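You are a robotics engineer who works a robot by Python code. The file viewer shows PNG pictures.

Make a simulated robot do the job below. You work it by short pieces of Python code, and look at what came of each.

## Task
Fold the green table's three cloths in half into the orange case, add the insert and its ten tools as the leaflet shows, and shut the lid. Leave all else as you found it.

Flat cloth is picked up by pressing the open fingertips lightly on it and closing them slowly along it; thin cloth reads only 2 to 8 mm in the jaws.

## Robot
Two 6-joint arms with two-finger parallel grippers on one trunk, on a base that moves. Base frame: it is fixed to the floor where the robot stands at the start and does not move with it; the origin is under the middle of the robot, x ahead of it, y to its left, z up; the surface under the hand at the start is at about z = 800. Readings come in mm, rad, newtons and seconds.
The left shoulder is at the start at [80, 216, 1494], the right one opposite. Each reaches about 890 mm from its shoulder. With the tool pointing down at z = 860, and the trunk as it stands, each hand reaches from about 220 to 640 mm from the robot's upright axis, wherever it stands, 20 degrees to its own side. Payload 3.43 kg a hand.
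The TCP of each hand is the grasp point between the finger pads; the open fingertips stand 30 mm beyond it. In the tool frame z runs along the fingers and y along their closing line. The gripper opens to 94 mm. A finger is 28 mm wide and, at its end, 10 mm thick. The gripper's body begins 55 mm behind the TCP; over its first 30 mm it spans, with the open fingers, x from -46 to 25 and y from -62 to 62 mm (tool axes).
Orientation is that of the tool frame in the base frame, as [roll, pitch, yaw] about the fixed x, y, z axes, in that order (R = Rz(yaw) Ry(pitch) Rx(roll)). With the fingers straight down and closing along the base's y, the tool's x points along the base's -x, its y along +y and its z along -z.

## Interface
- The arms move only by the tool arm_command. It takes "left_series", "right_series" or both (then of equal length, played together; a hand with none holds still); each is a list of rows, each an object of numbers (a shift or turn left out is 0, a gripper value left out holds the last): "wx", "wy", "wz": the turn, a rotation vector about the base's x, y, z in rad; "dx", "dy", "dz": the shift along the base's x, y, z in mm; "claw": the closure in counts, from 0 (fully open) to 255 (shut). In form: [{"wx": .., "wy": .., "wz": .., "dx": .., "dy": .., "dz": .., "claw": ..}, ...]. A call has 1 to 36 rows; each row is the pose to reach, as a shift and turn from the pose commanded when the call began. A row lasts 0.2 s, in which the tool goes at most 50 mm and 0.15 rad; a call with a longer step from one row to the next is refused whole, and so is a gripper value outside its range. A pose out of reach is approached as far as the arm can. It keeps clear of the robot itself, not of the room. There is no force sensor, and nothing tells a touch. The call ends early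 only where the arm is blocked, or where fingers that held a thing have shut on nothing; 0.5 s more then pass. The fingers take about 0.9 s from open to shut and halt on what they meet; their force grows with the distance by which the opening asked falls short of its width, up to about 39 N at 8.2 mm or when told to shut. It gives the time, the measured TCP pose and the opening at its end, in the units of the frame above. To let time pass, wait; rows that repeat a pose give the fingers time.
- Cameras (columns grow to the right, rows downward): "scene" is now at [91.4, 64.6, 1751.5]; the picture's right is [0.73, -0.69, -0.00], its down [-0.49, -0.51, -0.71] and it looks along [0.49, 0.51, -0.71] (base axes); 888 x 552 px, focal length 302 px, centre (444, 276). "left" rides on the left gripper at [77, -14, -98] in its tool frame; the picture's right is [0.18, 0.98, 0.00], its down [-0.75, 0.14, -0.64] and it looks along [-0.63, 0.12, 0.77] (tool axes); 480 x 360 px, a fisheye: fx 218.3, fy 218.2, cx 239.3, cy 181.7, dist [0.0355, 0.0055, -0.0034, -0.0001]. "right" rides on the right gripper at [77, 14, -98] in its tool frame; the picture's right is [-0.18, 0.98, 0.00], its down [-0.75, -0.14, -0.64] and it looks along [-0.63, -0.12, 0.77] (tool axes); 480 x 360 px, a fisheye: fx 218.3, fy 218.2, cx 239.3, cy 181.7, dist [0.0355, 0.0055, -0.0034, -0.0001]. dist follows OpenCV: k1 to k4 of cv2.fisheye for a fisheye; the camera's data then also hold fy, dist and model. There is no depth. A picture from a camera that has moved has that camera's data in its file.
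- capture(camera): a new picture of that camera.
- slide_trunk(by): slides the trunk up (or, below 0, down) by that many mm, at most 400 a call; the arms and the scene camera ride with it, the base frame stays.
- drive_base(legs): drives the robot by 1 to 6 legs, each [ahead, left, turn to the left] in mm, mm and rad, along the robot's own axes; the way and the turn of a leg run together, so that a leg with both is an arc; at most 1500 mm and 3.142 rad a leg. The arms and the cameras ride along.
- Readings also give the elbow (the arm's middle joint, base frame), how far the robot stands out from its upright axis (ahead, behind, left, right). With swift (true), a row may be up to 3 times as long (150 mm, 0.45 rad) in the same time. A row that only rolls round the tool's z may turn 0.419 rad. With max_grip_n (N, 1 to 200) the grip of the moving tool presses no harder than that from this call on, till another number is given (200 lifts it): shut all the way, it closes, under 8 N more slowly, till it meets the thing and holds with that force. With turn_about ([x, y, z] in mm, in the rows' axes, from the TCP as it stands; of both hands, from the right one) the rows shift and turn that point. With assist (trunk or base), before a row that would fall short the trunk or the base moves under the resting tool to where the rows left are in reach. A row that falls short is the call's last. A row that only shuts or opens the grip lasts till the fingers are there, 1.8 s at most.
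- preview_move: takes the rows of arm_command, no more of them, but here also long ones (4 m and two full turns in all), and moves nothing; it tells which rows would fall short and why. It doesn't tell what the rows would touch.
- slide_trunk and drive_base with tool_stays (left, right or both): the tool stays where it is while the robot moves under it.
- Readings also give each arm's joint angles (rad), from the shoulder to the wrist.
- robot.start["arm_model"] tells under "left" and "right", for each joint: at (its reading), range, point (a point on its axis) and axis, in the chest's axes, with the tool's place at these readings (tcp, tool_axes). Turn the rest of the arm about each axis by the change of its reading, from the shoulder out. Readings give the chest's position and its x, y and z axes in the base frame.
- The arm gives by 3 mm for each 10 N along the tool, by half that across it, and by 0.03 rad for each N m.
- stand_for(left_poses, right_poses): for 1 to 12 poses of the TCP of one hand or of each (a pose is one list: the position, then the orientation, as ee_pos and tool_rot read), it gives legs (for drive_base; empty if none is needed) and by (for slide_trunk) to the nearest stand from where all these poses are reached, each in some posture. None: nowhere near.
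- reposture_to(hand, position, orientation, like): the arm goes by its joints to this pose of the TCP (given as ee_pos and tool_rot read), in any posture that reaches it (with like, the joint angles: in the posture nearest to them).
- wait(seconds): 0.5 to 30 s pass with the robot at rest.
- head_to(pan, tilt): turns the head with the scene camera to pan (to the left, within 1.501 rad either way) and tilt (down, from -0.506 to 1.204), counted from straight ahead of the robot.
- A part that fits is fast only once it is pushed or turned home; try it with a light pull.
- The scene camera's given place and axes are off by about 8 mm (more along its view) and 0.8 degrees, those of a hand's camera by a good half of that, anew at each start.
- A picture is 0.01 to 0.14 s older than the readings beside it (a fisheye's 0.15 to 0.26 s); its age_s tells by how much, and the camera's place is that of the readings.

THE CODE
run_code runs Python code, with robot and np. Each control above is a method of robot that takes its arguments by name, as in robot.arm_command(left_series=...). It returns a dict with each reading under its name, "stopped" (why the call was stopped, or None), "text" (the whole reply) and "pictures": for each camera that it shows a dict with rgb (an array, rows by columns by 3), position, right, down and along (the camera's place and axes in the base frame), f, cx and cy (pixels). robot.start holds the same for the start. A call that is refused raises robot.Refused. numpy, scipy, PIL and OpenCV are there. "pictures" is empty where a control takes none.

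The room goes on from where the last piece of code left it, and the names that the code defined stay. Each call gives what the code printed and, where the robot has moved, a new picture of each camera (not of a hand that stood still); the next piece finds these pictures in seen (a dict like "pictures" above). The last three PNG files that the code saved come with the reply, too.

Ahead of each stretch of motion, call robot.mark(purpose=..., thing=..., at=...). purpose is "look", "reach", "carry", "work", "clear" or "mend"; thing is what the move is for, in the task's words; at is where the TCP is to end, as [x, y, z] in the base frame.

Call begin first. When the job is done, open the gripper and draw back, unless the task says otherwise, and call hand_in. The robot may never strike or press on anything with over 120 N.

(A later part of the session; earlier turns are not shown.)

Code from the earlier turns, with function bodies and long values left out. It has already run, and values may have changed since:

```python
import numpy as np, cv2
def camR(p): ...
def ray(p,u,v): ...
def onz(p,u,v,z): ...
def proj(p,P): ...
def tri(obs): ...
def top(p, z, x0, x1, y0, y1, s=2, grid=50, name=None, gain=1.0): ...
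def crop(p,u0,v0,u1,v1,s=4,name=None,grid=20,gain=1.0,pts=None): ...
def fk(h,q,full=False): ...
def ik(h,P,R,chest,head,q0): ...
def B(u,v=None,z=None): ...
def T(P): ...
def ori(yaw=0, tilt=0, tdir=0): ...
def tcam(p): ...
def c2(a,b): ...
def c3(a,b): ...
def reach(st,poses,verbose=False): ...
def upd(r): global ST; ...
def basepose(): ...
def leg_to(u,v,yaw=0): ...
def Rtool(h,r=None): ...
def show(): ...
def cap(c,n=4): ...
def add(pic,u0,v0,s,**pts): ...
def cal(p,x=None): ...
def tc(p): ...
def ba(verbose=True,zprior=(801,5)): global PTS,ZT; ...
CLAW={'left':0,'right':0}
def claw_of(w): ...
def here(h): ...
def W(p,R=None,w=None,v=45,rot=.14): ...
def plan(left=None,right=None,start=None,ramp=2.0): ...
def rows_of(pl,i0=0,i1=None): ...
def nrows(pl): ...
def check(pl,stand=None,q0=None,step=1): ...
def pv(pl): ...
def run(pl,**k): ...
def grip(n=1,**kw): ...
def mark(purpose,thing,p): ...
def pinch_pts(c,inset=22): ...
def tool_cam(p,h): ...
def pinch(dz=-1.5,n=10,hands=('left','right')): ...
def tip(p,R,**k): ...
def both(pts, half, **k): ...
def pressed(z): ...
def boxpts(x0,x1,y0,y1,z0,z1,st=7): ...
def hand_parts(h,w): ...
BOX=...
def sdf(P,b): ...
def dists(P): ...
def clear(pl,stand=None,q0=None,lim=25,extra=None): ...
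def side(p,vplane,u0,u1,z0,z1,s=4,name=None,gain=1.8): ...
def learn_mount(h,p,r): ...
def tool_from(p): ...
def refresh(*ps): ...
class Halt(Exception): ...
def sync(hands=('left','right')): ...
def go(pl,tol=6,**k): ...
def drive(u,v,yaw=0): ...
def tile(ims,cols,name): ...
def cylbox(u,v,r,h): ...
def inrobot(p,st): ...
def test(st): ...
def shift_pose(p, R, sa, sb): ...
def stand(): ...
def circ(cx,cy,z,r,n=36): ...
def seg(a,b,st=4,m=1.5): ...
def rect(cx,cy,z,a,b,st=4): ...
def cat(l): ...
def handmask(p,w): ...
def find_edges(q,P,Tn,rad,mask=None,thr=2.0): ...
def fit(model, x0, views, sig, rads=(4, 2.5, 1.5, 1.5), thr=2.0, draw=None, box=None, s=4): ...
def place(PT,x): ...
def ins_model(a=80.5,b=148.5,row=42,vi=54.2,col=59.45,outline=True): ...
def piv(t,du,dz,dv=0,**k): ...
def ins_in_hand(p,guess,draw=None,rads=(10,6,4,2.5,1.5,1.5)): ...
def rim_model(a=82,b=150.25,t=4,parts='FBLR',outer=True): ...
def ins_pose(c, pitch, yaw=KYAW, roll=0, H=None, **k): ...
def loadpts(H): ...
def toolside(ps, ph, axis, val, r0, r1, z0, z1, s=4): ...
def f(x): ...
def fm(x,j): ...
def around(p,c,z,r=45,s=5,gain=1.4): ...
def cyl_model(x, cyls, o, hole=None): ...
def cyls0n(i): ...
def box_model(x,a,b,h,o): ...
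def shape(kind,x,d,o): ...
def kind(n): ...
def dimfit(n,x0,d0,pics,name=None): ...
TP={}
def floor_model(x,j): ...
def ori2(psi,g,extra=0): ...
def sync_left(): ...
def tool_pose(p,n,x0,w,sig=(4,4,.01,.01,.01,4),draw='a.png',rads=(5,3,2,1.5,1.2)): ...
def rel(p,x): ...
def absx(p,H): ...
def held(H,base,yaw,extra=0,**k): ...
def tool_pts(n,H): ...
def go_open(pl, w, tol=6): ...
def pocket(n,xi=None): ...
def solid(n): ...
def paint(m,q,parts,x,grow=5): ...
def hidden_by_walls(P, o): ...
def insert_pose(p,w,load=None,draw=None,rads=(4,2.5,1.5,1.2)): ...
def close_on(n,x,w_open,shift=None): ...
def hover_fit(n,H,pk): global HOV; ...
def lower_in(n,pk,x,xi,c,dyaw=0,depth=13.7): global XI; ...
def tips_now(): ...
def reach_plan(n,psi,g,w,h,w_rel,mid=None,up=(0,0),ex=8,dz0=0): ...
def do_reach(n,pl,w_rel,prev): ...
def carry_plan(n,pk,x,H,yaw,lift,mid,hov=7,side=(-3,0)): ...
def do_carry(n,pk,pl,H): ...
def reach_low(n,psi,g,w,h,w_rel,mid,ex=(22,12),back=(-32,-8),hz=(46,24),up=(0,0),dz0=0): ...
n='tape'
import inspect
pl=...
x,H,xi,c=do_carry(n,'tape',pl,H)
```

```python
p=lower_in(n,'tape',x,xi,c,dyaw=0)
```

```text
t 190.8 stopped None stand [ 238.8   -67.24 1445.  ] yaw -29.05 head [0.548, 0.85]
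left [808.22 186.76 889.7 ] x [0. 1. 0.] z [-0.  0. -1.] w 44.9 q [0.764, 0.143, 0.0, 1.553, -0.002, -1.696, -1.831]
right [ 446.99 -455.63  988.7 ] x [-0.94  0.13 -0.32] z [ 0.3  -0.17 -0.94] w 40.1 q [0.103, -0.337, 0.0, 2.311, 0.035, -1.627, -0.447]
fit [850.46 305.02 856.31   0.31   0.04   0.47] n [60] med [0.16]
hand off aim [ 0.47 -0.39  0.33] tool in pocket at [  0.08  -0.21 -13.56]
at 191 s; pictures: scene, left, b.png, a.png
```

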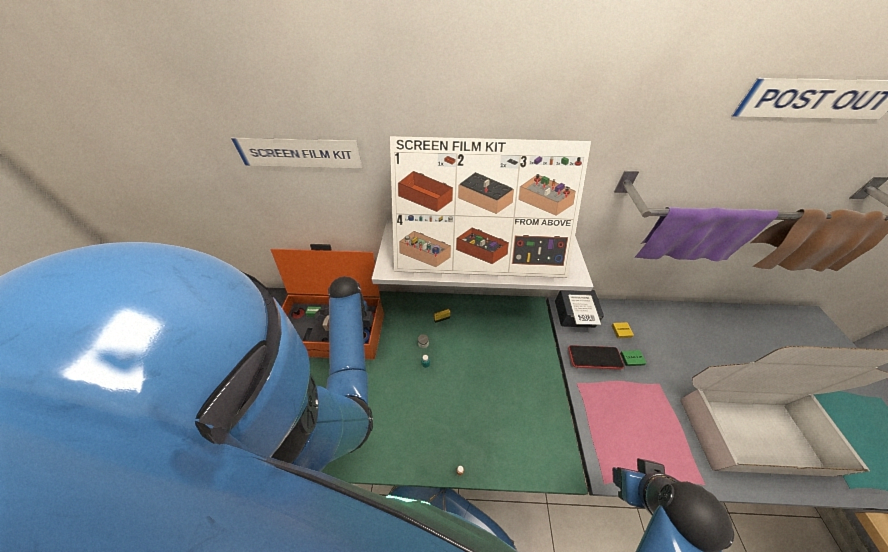

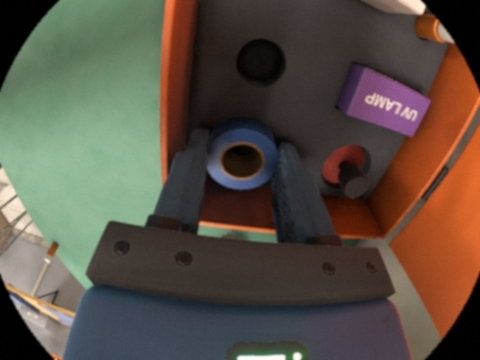

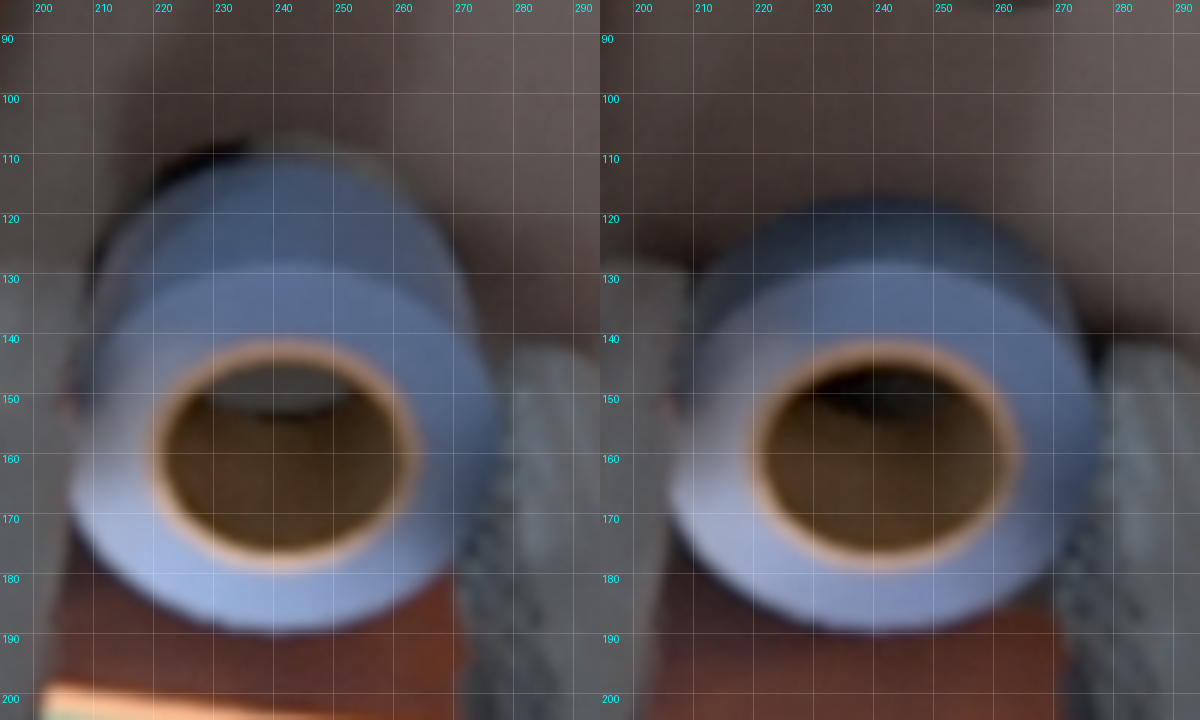

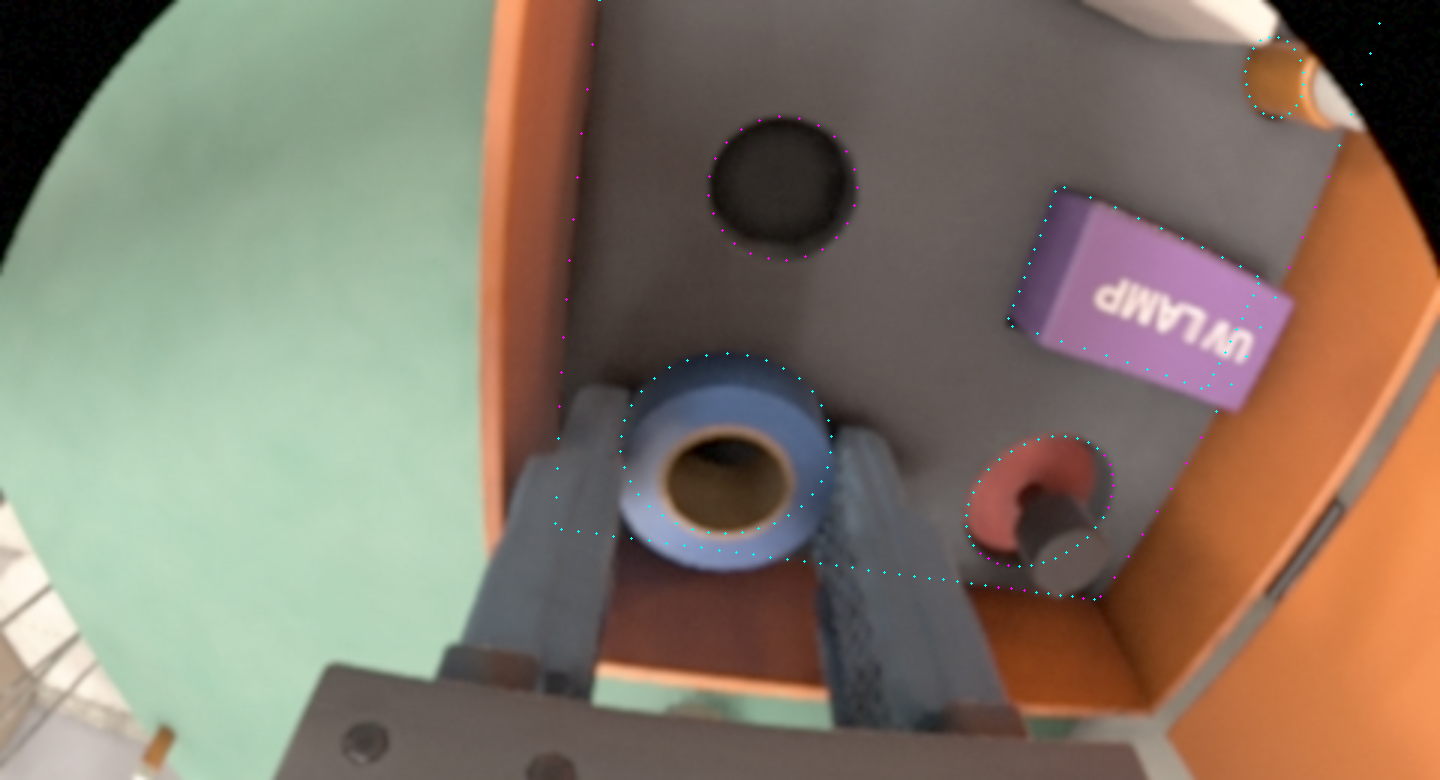

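```python
n='teal'
pl=reach_plan(n,-90,0,44,18.8,50,mid=lambda w:[tip([778,130,916],ori2(-90,0,5),w=w,v=45),tip([752,35,892],ori2(-90,0,8),w=w,v=45)],up=(0.7,0),ex=7)
print(np.round(pl['left']['p'],1))
```

```text
left rows 13 ik err 0.0 at 10 qmin [ 0.22 -0.12  1.56 -0.03 -1.85 -1.83] qmax [ 0.76  0.15  1.96  0.01 -1.6  -1.29]
   near: {('finger', 'front'): (1.5, 0), ('finger', 'insert'): (8.4, 0), ('finger', 'in_tape'): (1.8, 0), ('wrist', 'shelf'): (10.5, 4)}
[[809.2 185.9 893.9]
 [809.6 185.9 905.9]
 [807.7 185.3 929.2]
 [787.7 162.5 944.8]
 [772.3 121.8 945.6]
 [757.5  81.8 937.9]
 [748.2  41.6 924.2]
 [747.2   3.6 908.8]
 [751.  -11.2 885.8]
 [756.9 -12.2 868.3]
 [757.5 -12.2 857.7]
 [757.6 -12.2 851. ]
 [757.7 -12.2 848.8]]
at 191 s; pictures: none, as the robot has not moved
```

```python
pl=reach_plan(n,-90,0,44,18.8,49.4,mid=lambda w:[tip([771,134,915],ori2(-90,0,7),w=w,v=45),tip([748,40,892],ori2(-90,0,8),w=w,v=45)],up=(0.7,0),ex=7)
x,H=do_reach(n,pl,49.4,'tape')
```

```text
left rows 13 ik err 0.0 at 10 qmin [ 0.22 -0.13  1.56 -0.03 -1.83 -1.83] qmax [ 0.76  0.15  1.98  0.02 -1.6  -1.29]
   near: {('finger', 'front'): (1.8, 0), ('finger', 'insert'): (8.4, 0), ('finger', 'in_tape'): (1.5, 0)}
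t 194.5 stopped None stand [ 239.08  -67.34 1445.  ] yaw -29.05 head [0.548, 0.852]
left [756.93 -11.64 848.4 ] x [-0.  1.  0.] z [-0. -0. -1.] w 44.9 q [0.241, 0.003, 0.0, 1.592, 0.002, -1.599, -1.304]
right [ 447.27 -455.73  988.5 ] x [-0.94  0.13 -0.32] z [ 0.3  -0.17 -0.94] w 40.1 q [0.103, -0.337, 0.0, 2.311, 0.035, -1.627, -0.447]
fit [757.91 -12.65 800.    -0.    -0.    -0.  ] n [76] med [0.3]
seen from the hand [-0.31  0.54 48.47] [179.97   0.19  90.06]
at 195 s; pictures: scene, left, a.png
```

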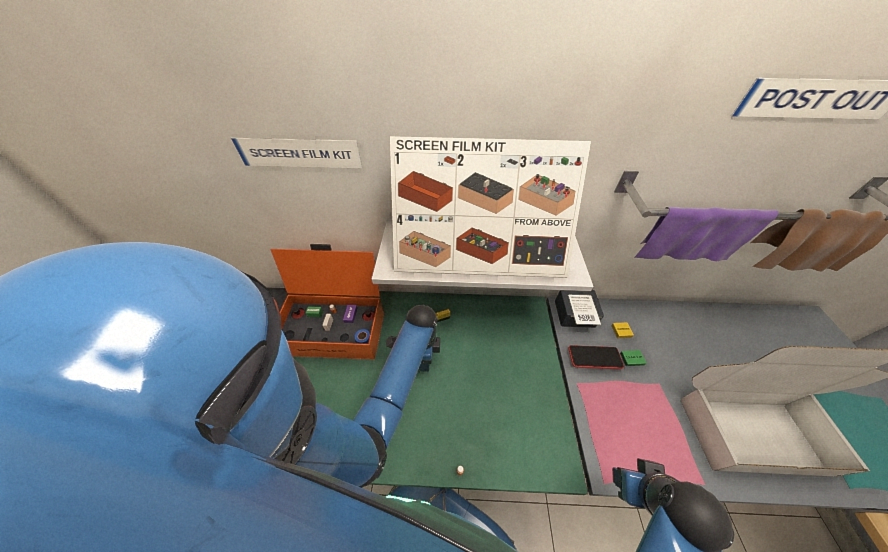

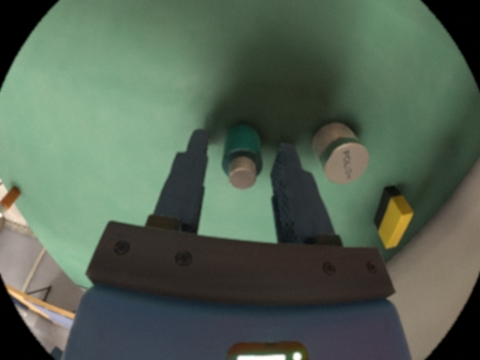

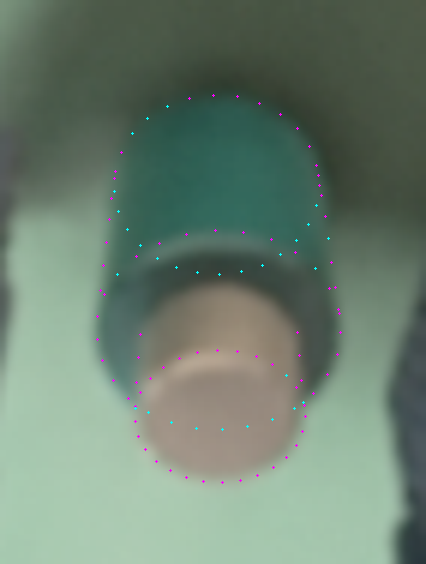

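```python
BOX.pop(n); x,H=close_on(n,x,44,shift=None)
pl=carry_plan(n,'teal',x,H,0,lift=[([-1,0,14],0,1,14),([-8,8,54],0,8,35)],mid=[([748,90,900],0,8),([784,205,912],0,3)],side=(0,0))
print(np.round(pl['left']['p'],1))
```

```text
width 25.2 None
fit [757.79 -13.81 800.    -0.    -0.    -0.  ] n [43] med [0.21]
in hand [-1.27  0.66 48.64] [179.96   0.2   90.06]
left rows 15 ik err 0.0 at 11 qmin [ 0.22 -0.14  1.54 -0.03 -1.89 -1.96] qmax [ 0.9   0.21  2.04  0.02 -1.6  -1.29]
   near: {('load', 'table'): (3.7, 0), ('load', 'insert'): (7.0, 14)}
[[757.  -12.6 851.4]
 [755.9 -12.6 859.8]
 [746.9  -9.3 887.5]
 [741.7  10.8 918.3]
 [741.   49.7 936.9]
 [740.8  91.5 948.1]
 [748.4 133.3 954.8]
 [764.6 173.1 959.1]
 [782.9 209.9 960.4]
 [798.8 233.6 956.3]
 [808.4 246.4 942.4]
 [808.4 246.4 927. ]
 [808.4 246.4 917.4]
 [808.4 246.4 912.6]
 [808.4 246.4 911. ]]
at 197 s; pictures: scene, left, b.png
```

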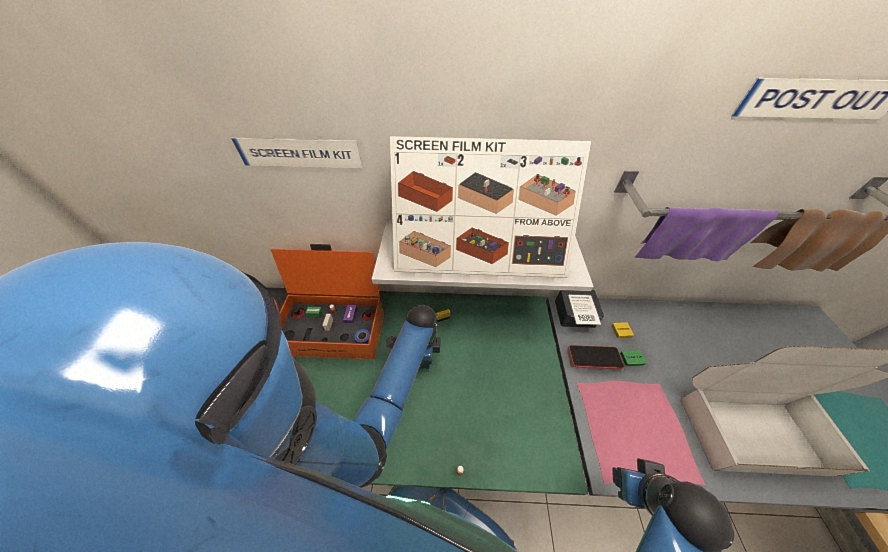

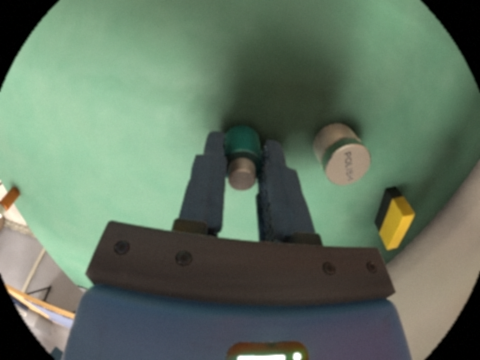

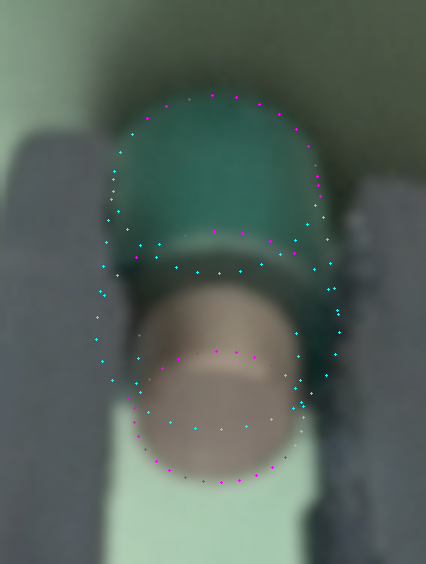

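```python
x,H,xi,c=do_carry(n,'teal',pl,H)
```

```text
t 199.8 stopped None stand [ 238.93  -67.18 1445.  ] yaw -29.05 head [0.548, 0.852]
left [807.79 247.84 910.3 ] x [-0.  1. -0.] z [-0.01 -0.   -1.  ] w 25.2 q [0.904, 0.204, 0.0, 1.539, 0.002, -1.749, -1.963]
right [ 447.11 -455.57  988.6 ] x [-0.94  0.13 -0.32] z [ 0.3  -0.17 -0.94] w 40.1 q [0.103, -0.337, 0.0, 2.311, 0.035, -1.627, -0.447]
fit [809.01 245.93 861.63  -0.15   0.31   0.18] n [38] med [0.25]
fit [850.29 305.   854.03   0.51  -0.36   0.6 ] n [62] med [0.18]
moved in hand [ 0.14 -0.   -0.  ] tool [809.01 245.93 861.63  -0.15   0.31   0.18] pocket [808.87 245.07 853.23] offset [-0.14 -0.87 -8.4 ]
at 200 s; pictures: scene, left, b.png, a.png
```

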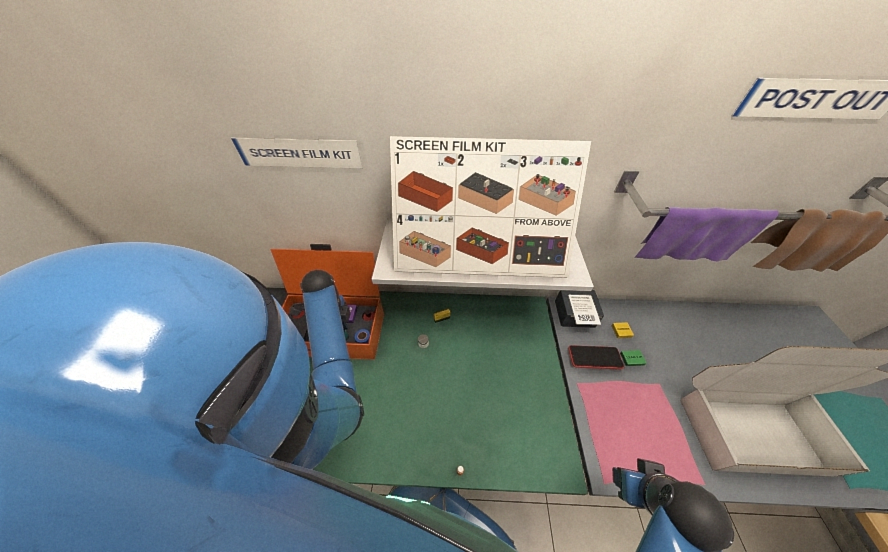

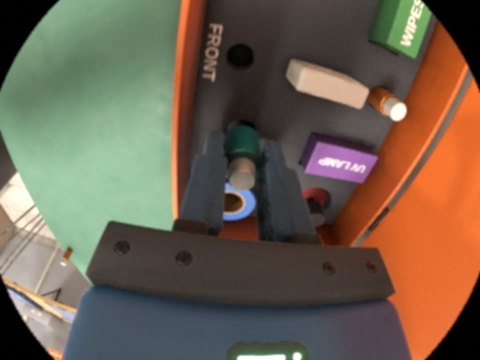

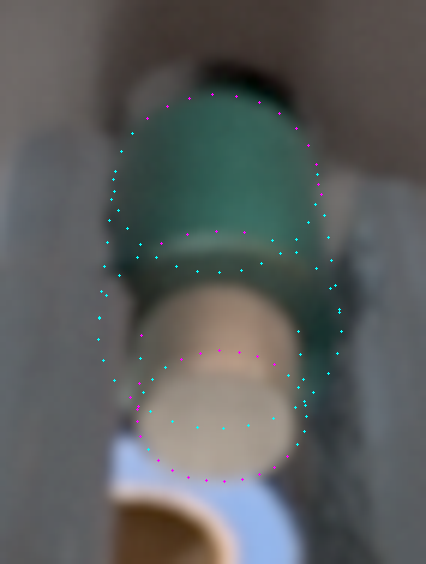

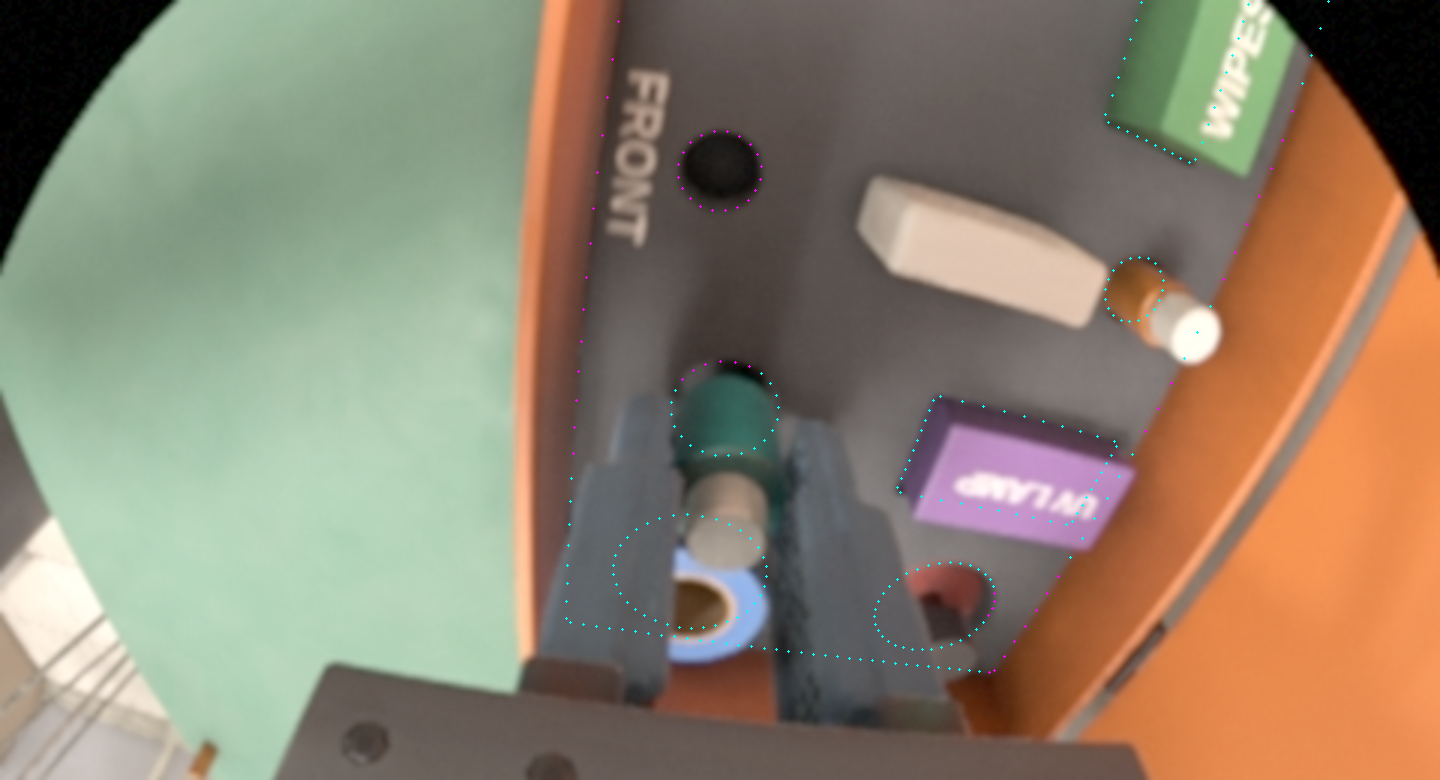

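```python
p=lower_in(n,'teal',x,xi,c,dyaw=0)
```

```text
t 201.1 stopped None stand [ 238.83  -67.15 1445.  ] yaw -29.05 head [0.548, 0.852]
left [807.64 246.51 890.8 ] x [-0.  1. -0.] z [-0.01 -0.   -1.  ] w 25.2 q [0.902, 0.201, 0.0, 1.482, 0.002, -1.688, -1.962]
right [ 447.08 -455.66  988.6 ] x [-0.94  0.13 -0.32] z [ 0.3  -0.17 -0.94] w 40.1 q [0.103, -0.337, 0.0, 2.311, 0.035, -1.627, -0.447]
fit [850.73 304.96 854.79   0.37   0.04   0.47] n [53] med [0.19]
hand off aim [ 0.05 -0.51  0.44] tool in pocket at [ -0.27  -0.57 -12.2 ]
at 201 s; pictures: scene, left, b.png, a.png
```

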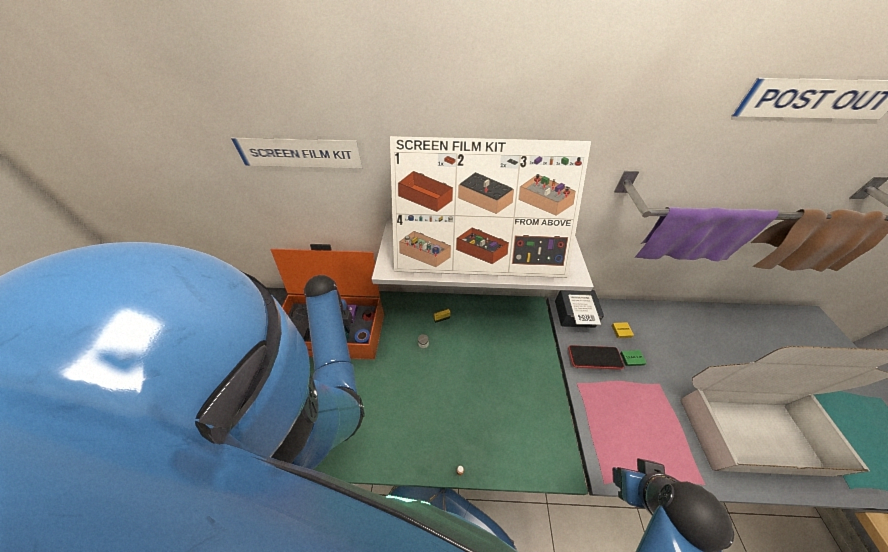

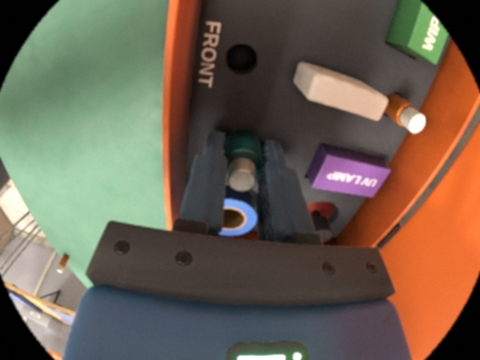

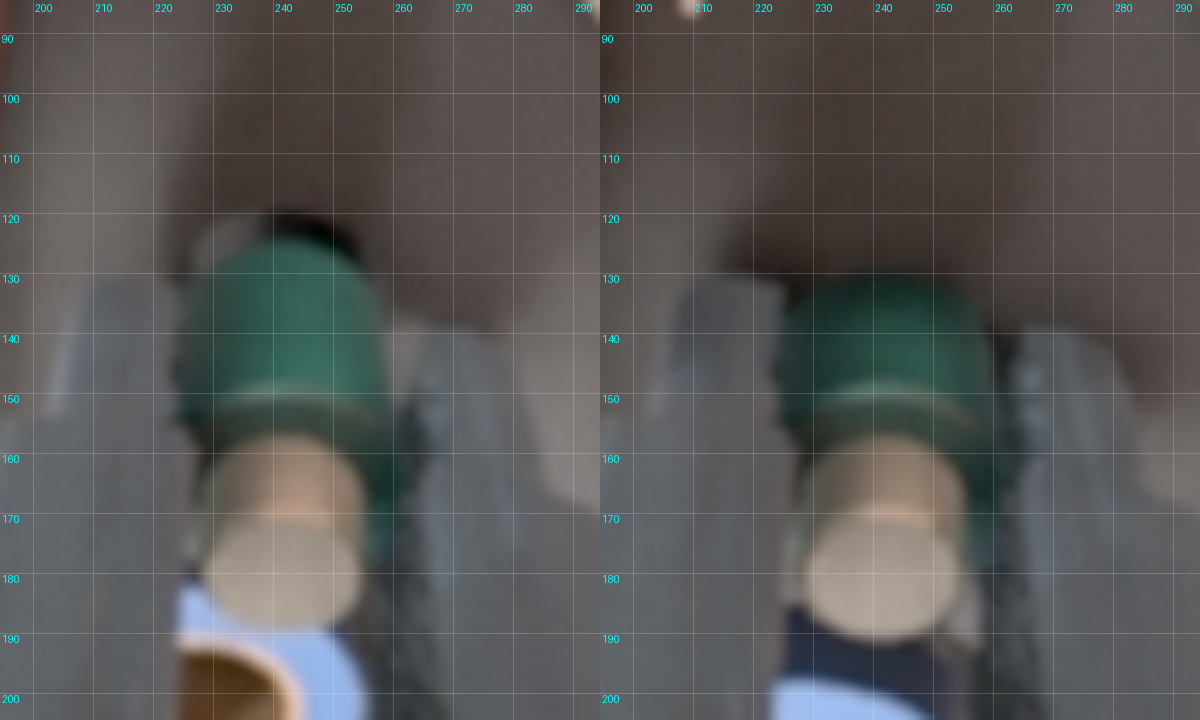

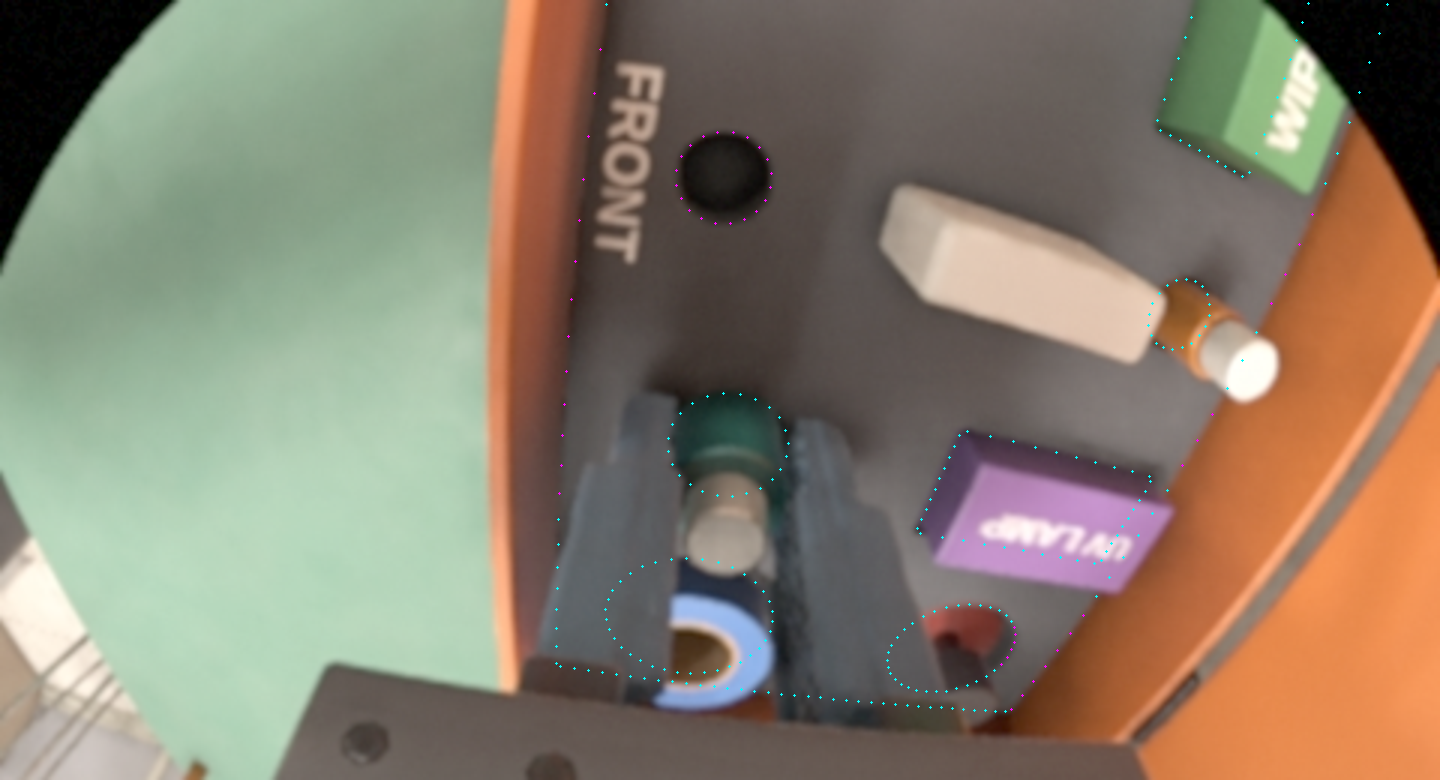

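```python
n='vial1'
for psi,g in [(-90,0),(-60,0),(-45,0),(0,0)]:
    print('psi',psi)
    pl=reach_plan(n,psi,g,30,19,33,mid=lambda w:[tip([760,205,918],ori2(-90+(psi+90)*0.2,0,3),w=w,v=45),tip([540,-50,890],ori2(psi,0,3),w=w,v=45)],up=(0,0),ex=0)
    try:
        r=robot.preview_move(left_series=rows_of(pl)['left_series']) if 'rows_of' in globals() else None
        print(r and r['text'])
    except Exception as e: print(e)
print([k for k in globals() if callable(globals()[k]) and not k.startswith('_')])
print(pl.keys(), pl['left'].keys())
```

```text
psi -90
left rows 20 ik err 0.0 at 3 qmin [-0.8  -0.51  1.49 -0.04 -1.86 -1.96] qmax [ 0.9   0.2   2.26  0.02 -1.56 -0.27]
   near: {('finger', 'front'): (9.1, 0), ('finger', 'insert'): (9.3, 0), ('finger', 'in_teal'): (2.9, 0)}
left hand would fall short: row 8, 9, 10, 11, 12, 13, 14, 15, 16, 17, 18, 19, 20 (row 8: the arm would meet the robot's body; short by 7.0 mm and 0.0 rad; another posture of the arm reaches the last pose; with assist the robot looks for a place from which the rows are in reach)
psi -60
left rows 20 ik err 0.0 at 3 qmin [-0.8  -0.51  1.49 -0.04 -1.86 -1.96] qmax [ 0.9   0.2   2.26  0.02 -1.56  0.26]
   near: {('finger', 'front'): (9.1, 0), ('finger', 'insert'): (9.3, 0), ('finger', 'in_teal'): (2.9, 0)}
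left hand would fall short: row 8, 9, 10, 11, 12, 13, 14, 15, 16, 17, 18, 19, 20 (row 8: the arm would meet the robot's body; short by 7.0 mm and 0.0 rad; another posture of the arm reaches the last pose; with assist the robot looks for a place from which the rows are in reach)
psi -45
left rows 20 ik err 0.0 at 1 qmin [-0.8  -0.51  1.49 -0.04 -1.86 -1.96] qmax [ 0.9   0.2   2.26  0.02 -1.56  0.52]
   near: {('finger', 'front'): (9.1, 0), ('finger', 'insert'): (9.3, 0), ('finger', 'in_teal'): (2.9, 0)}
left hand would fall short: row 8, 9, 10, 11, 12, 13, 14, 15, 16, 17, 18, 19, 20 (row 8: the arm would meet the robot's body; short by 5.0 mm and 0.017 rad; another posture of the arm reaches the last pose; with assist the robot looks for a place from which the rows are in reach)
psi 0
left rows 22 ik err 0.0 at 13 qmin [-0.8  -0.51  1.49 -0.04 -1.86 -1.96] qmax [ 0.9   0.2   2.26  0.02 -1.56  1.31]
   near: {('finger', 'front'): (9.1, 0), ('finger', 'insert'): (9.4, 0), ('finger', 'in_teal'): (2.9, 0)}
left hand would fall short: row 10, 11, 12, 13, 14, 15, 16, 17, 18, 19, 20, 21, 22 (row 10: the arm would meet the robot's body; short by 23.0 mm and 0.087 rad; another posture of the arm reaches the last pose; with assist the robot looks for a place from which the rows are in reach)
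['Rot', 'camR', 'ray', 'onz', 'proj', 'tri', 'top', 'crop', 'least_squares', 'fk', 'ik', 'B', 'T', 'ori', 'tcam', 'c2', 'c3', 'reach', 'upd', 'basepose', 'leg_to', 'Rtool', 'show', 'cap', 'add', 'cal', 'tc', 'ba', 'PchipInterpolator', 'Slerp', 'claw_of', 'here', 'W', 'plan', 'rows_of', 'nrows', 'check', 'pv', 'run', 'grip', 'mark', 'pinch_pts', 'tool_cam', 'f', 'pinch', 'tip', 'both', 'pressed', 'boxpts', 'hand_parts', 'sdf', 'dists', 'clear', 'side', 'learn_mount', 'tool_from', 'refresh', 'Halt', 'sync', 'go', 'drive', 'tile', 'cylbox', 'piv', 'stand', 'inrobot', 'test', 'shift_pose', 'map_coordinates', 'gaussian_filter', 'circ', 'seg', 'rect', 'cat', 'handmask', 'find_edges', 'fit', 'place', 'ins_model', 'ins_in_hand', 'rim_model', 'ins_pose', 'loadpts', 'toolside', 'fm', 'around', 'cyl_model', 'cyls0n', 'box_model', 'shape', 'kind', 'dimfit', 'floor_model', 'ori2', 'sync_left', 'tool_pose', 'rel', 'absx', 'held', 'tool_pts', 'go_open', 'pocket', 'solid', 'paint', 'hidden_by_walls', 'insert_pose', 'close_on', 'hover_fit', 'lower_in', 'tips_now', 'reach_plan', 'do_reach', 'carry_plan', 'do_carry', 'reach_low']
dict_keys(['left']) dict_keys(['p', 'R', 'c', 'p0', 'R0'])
at 201 s; pictures: scene
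```

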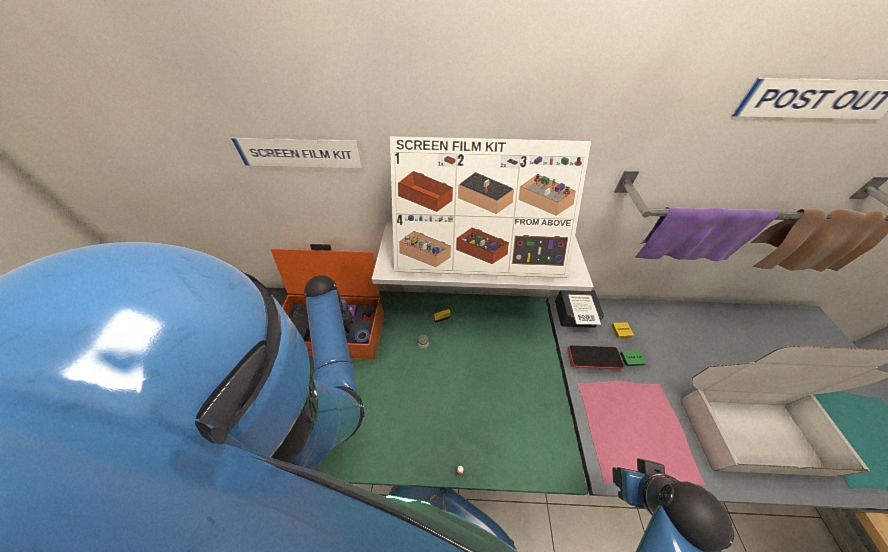

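```python
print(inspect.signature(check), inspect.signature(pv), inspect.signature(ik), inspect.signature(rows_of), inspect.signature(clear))
for psi in [-90,-135]:
  for mids in [[(750,190,918),(690,20,905),(610,-120,895),(520,-140,885)],[(750,190,918),(700,-20,905),(600,-170,895),(500,-170,885)]]:
    pl=reach_plan(n,psi,0,30,19,33,mid=lambda w:[tip(m,ori2(-90+(psi+90)*(i+1)/4,0,3),w=w,v=48) for i,m in enumerate(mids)],up=(0,0),ex=0)
    r=robot.preview_move(left_series=rows_of(pl)['left_series']); print(psi,r['text'])
    import re
    m=re.search(r'row (\d+):',r['text'])
    if m: print(pl['left']['p'][int(m.group(1))-1])
```

```text
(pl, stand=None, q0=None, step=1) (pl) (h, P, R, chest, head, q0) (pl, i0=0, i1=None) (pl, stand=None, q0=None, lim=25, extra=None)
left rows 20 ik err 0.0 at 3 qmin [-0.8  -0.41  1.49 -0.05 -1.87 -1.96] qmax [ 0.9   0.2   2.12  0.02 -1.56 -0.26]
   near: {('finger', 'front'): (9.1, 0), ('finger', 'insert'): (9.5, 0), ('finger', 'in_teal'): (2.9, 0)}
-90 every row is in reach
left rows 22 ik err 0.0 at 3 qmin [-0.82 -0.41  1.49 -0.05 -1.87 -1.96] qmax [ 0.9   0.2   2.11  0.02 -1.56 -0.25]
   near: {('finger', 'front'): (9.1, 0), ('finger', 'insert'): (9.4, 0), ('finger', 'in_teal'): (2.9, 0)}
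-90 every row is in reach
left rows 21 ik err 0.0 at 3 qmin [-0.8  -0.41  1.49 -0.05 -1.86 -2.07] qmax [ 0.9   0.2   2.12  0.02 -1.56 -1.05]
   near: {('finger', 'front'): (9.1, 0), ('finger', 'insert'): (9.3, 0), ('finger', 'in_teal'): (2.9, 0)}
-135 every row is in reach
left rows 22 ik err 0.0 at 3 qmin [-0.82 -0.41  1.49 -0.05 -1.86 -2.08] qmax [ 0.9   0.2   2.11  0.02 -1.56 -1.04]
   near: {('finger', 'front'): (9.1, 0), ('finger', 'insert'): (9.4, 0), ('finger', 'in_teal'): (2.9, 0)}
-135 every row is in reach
at 201 s; pictures: scene
```

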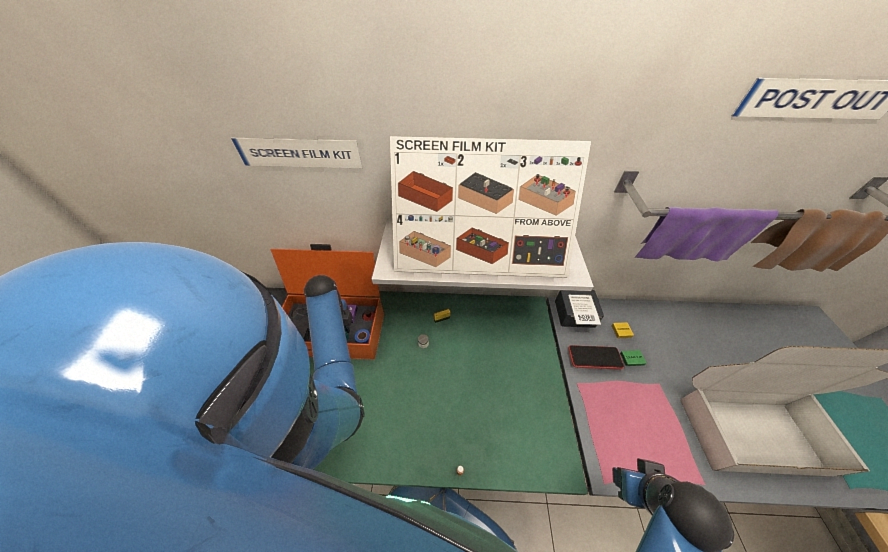

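```python
mids=[(752,190,918),(690,20,905),(605,-108,893),(515,-130,882)]
def reach_near(n,psi,w,h,w_rel,mids):
    t0=tips_now(); R0=Rtool('left'); u,v=TP[n][:2]; Rg=ori2(psi,0); end=np.array([u,v,800.+h])
    ws=[tip(t0+[0,0,30],R0,w=w_rel,v=20),tip([t0[0]-10,t0[1]-6,912],R0,w=w_rel,v=35)]+[tip(m,ori2(psi,0,0),w=w,v=48) for m in mids]
    ws+=[tip(end+[6,0,44],Rg,w=w,v=36),tip(end+[0,0,22],Rg,w=w,v=20),tip(end,Rg,w=w,v=11)]
    old=CLAW['left']; CLAW['left']=claw_of(w_rel)
    pl=plan(left=ws,ramp=2.4); own=BOX.pop(n,None); clear(pl,lim=14); CLAW['left']=old; BOX[n]=own
    return pl
pl=reach_near(n,-90,36,20,33,mids)
r=robot.preview_move(left_series=rows_of(pl)['left_series']); print(r['text'])
print(np.round(pl['left']['p'],0).tolist())
if 'every row' in r['text']:
    x,H=do_reach(n,pl,33,'teal')
```

```text
left rows 20 ik err 0.0 at 4 qmin [-0.78 -0.4   1.49 -0.   -1.91 -1.96] qmax [ 0.9   0.2   2.11  0.   -1.56 -0.28]
   near: {('finger', 'front'): (9.1, 0), ('finger', 'insert'): (9.4, 0), ('finger', 'in_teal'): (2.9, 0)}
every row is in reach
[[808.0, 246.0, 895.0], [808.0, 246.0, 907.0], [806.0, 245.0, 930.0], [780.0, 224.0, 946.0], [751.0, 188.0, 948.0], [732.0, 146.0, 946.0], [718.0, 102.0, 943.0], [705.0, 58.0, 939.0], [688.0, 16.0, 935.0], [668.0, -26.0, 932.0], [646.0, -66.0, 928.0], [616.0, -101.0, 924.0], [574.0, -120.0, 920.0], [529.0, -129.0, 915.0], [493.0, -126.0, 905.0], [475.0, -122.0, 886.0], [472.0, -122.0, 869.0], [472.0, -122.0, 859.0], [472.0, -122.0, 852.0], [472.0, -122.0, 850.0]]
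t 206.1 stopped None stand [ 238.67  -67.3  1445.  ] yaw -29.05 head [0.548, 0.852]
left [ 471.41 -121.3   850.2 ] x [ 0.  1. -0.] z [ 0. -0. -1.] w 36.0 q [-0.787, -0.394, 0.0, 1.953, -0.002, -1.557, -0.281]
right [ 446.95 -455.72  988.6 ] x [-0.94  0.13 -0.32] z [ 0.3  -0.17 -0.94] w 40.1 q [0.103, -0.337, 0.0, 2.311, 0.035, -1.627, -0.447]
fit [ 474.81 -122.63  800.     -0.     -0.      0.  ] n [72] med [0.37]
seen from the hand [-0.72  2.49 50.42] [179.95  -0.11  89.81]
at 206 s; pictures: scene, left, a.png
```

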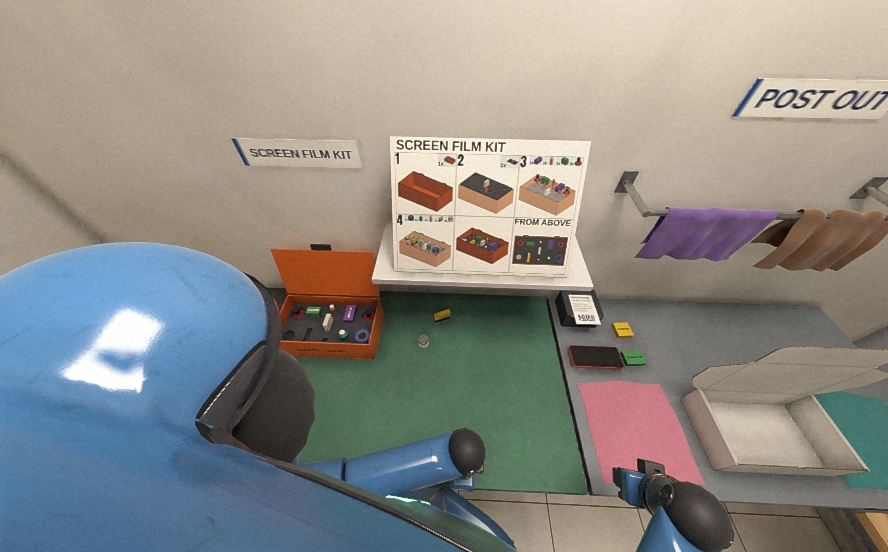

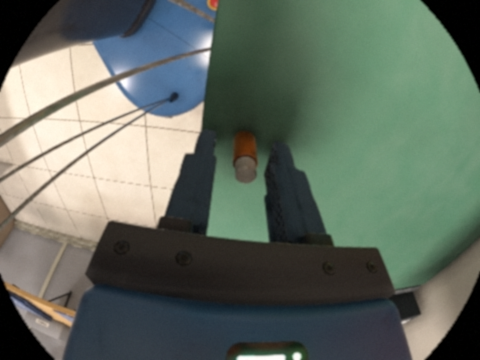

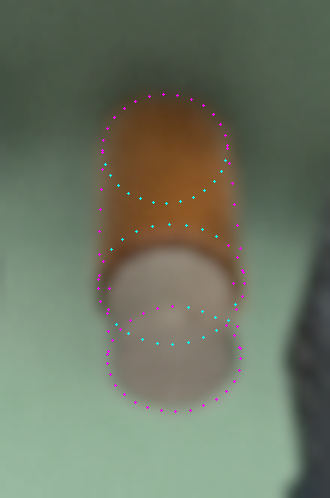

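```python
BOX.pop(n); x,H=close_on(n,x,36,shift=np.array([2.1,-0.5,0]))
pl=carry_plan(n,'vialF',x,H,0,lift=[([0,0,12],0,0,14),([14,-3,42],0,0,35)],mid=[([600,-108,872],0,0),([690,25,892],0,0),([752,190,911],0,0),([783,275,912],0,0)],side=(0,0))
r=robot.preview_move(left_series=rows_of(pl)['left_series']); print(r['text'])
print(np.round(pl['left']['p'],0).tolist())
```

```text
width 15.0 None
fit [ 474.82 -122.73  800.     -0.     -0.     -0.  ] n [18] med [0.23]
in hand [ 0.17  0.31 50.75] [179.9   -0.09  89.79]
left rows 21 ik err 0.0 at 17 qmin [-0.78 -0.39  1.49 -0.   -1.95 -2.1 ] qmax [ 1.03  0.25  2.09 -0.   -1.57 -0.29]
   near: {('load', 'table'): (3.9, 0), ('load', 'insert'): (7.0, 20)}
every row is in reach
[[474.0, -123.0, 854.0], [474.0, -123.0, 862.0], [488.0, -126.0, 892.0], [528.0, -123.0, 909.0], [571.0, -116.0, 917.0], [612.0, -102.0, 926.0], [641.0, -70.0, 932.0], [663.0, -31.0, 936.0], [682.0, 8.0, 941.0], [700.0, 48.0, 946.0], [716.0, 89.0, 952.0], [731.0, 130.0, 957.0], [745.0, 172.0, 961.0], [760.0, 213.0, 962.0], [775.0, 255.0, 963.0], [789.0, 288.0, 960.0], [796.0, 304.0, 945.0], [796.0, 304.0, 930.0], [796.0, 304.0, 920.0], [796.0, 304.0, 915.0], [796.0, 304.0, 913.0]]
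at 208 s; pictures: scene, left, b.png
```

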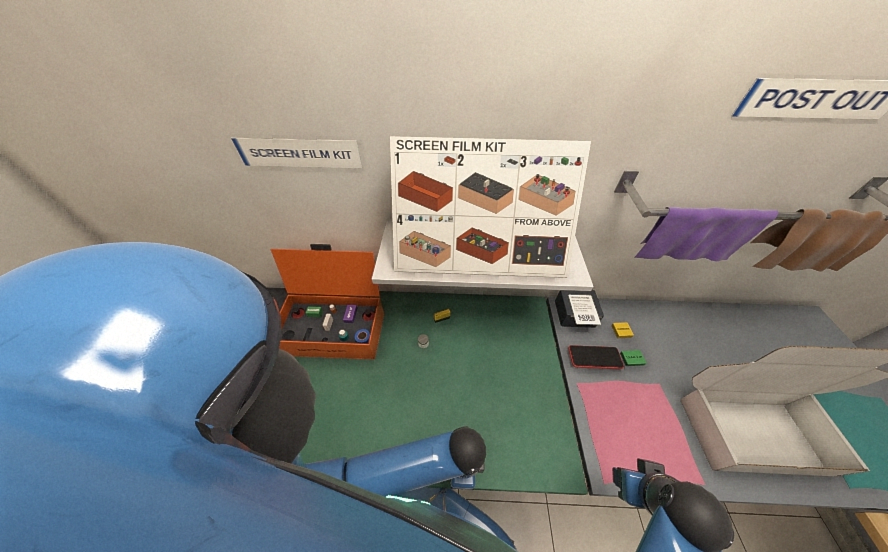

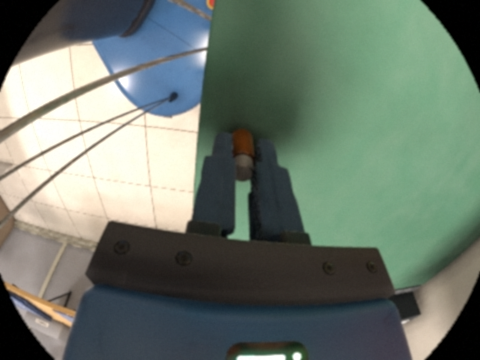

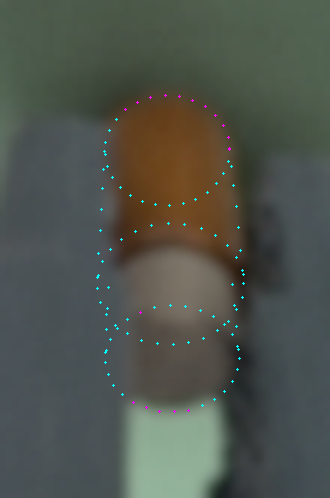

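```python
x,H,xi,c=do_carry(n,'vialF',pl,H)
```

```text
t 212.7 stopped None stand [ 238.86  -67.05 1445.  ] yaw -29.04 head [0.548, 0.852]
left [794.88 305.34 912.3 ] x [0. 1. 0.] z [ 0.  0. -1.] w 15.0 q [1.035, 0.239, 0.0, 1.496, 0.0, -1.733, -2.103]
right [ 447.11 -455.57  988.7 ] x [-0.94  0.13 -0.32] z [ 0.3  -0.17 -0.94] w 40.1 q [0.103, -0.337, 0.0, 2.311, 0.035, -1.627, -0.447]
fit [795.95 304.72 861.64   0.06   0.    -0.02] n [20] med [0.19]
fit [850.21 304.9  854.54   0.14   0.15   0.33] n [73] med [0.15]
moved in hand [-0.26 -0.15 -0.  ] tool [795.95 304.72 861.64   0.06   0.    -0.02] pocket [796.01 304.59 854.68] offset [ 0.05 -0.13 -6.96]
at 213 s; pictures: scene, left, b.png, a.png
```

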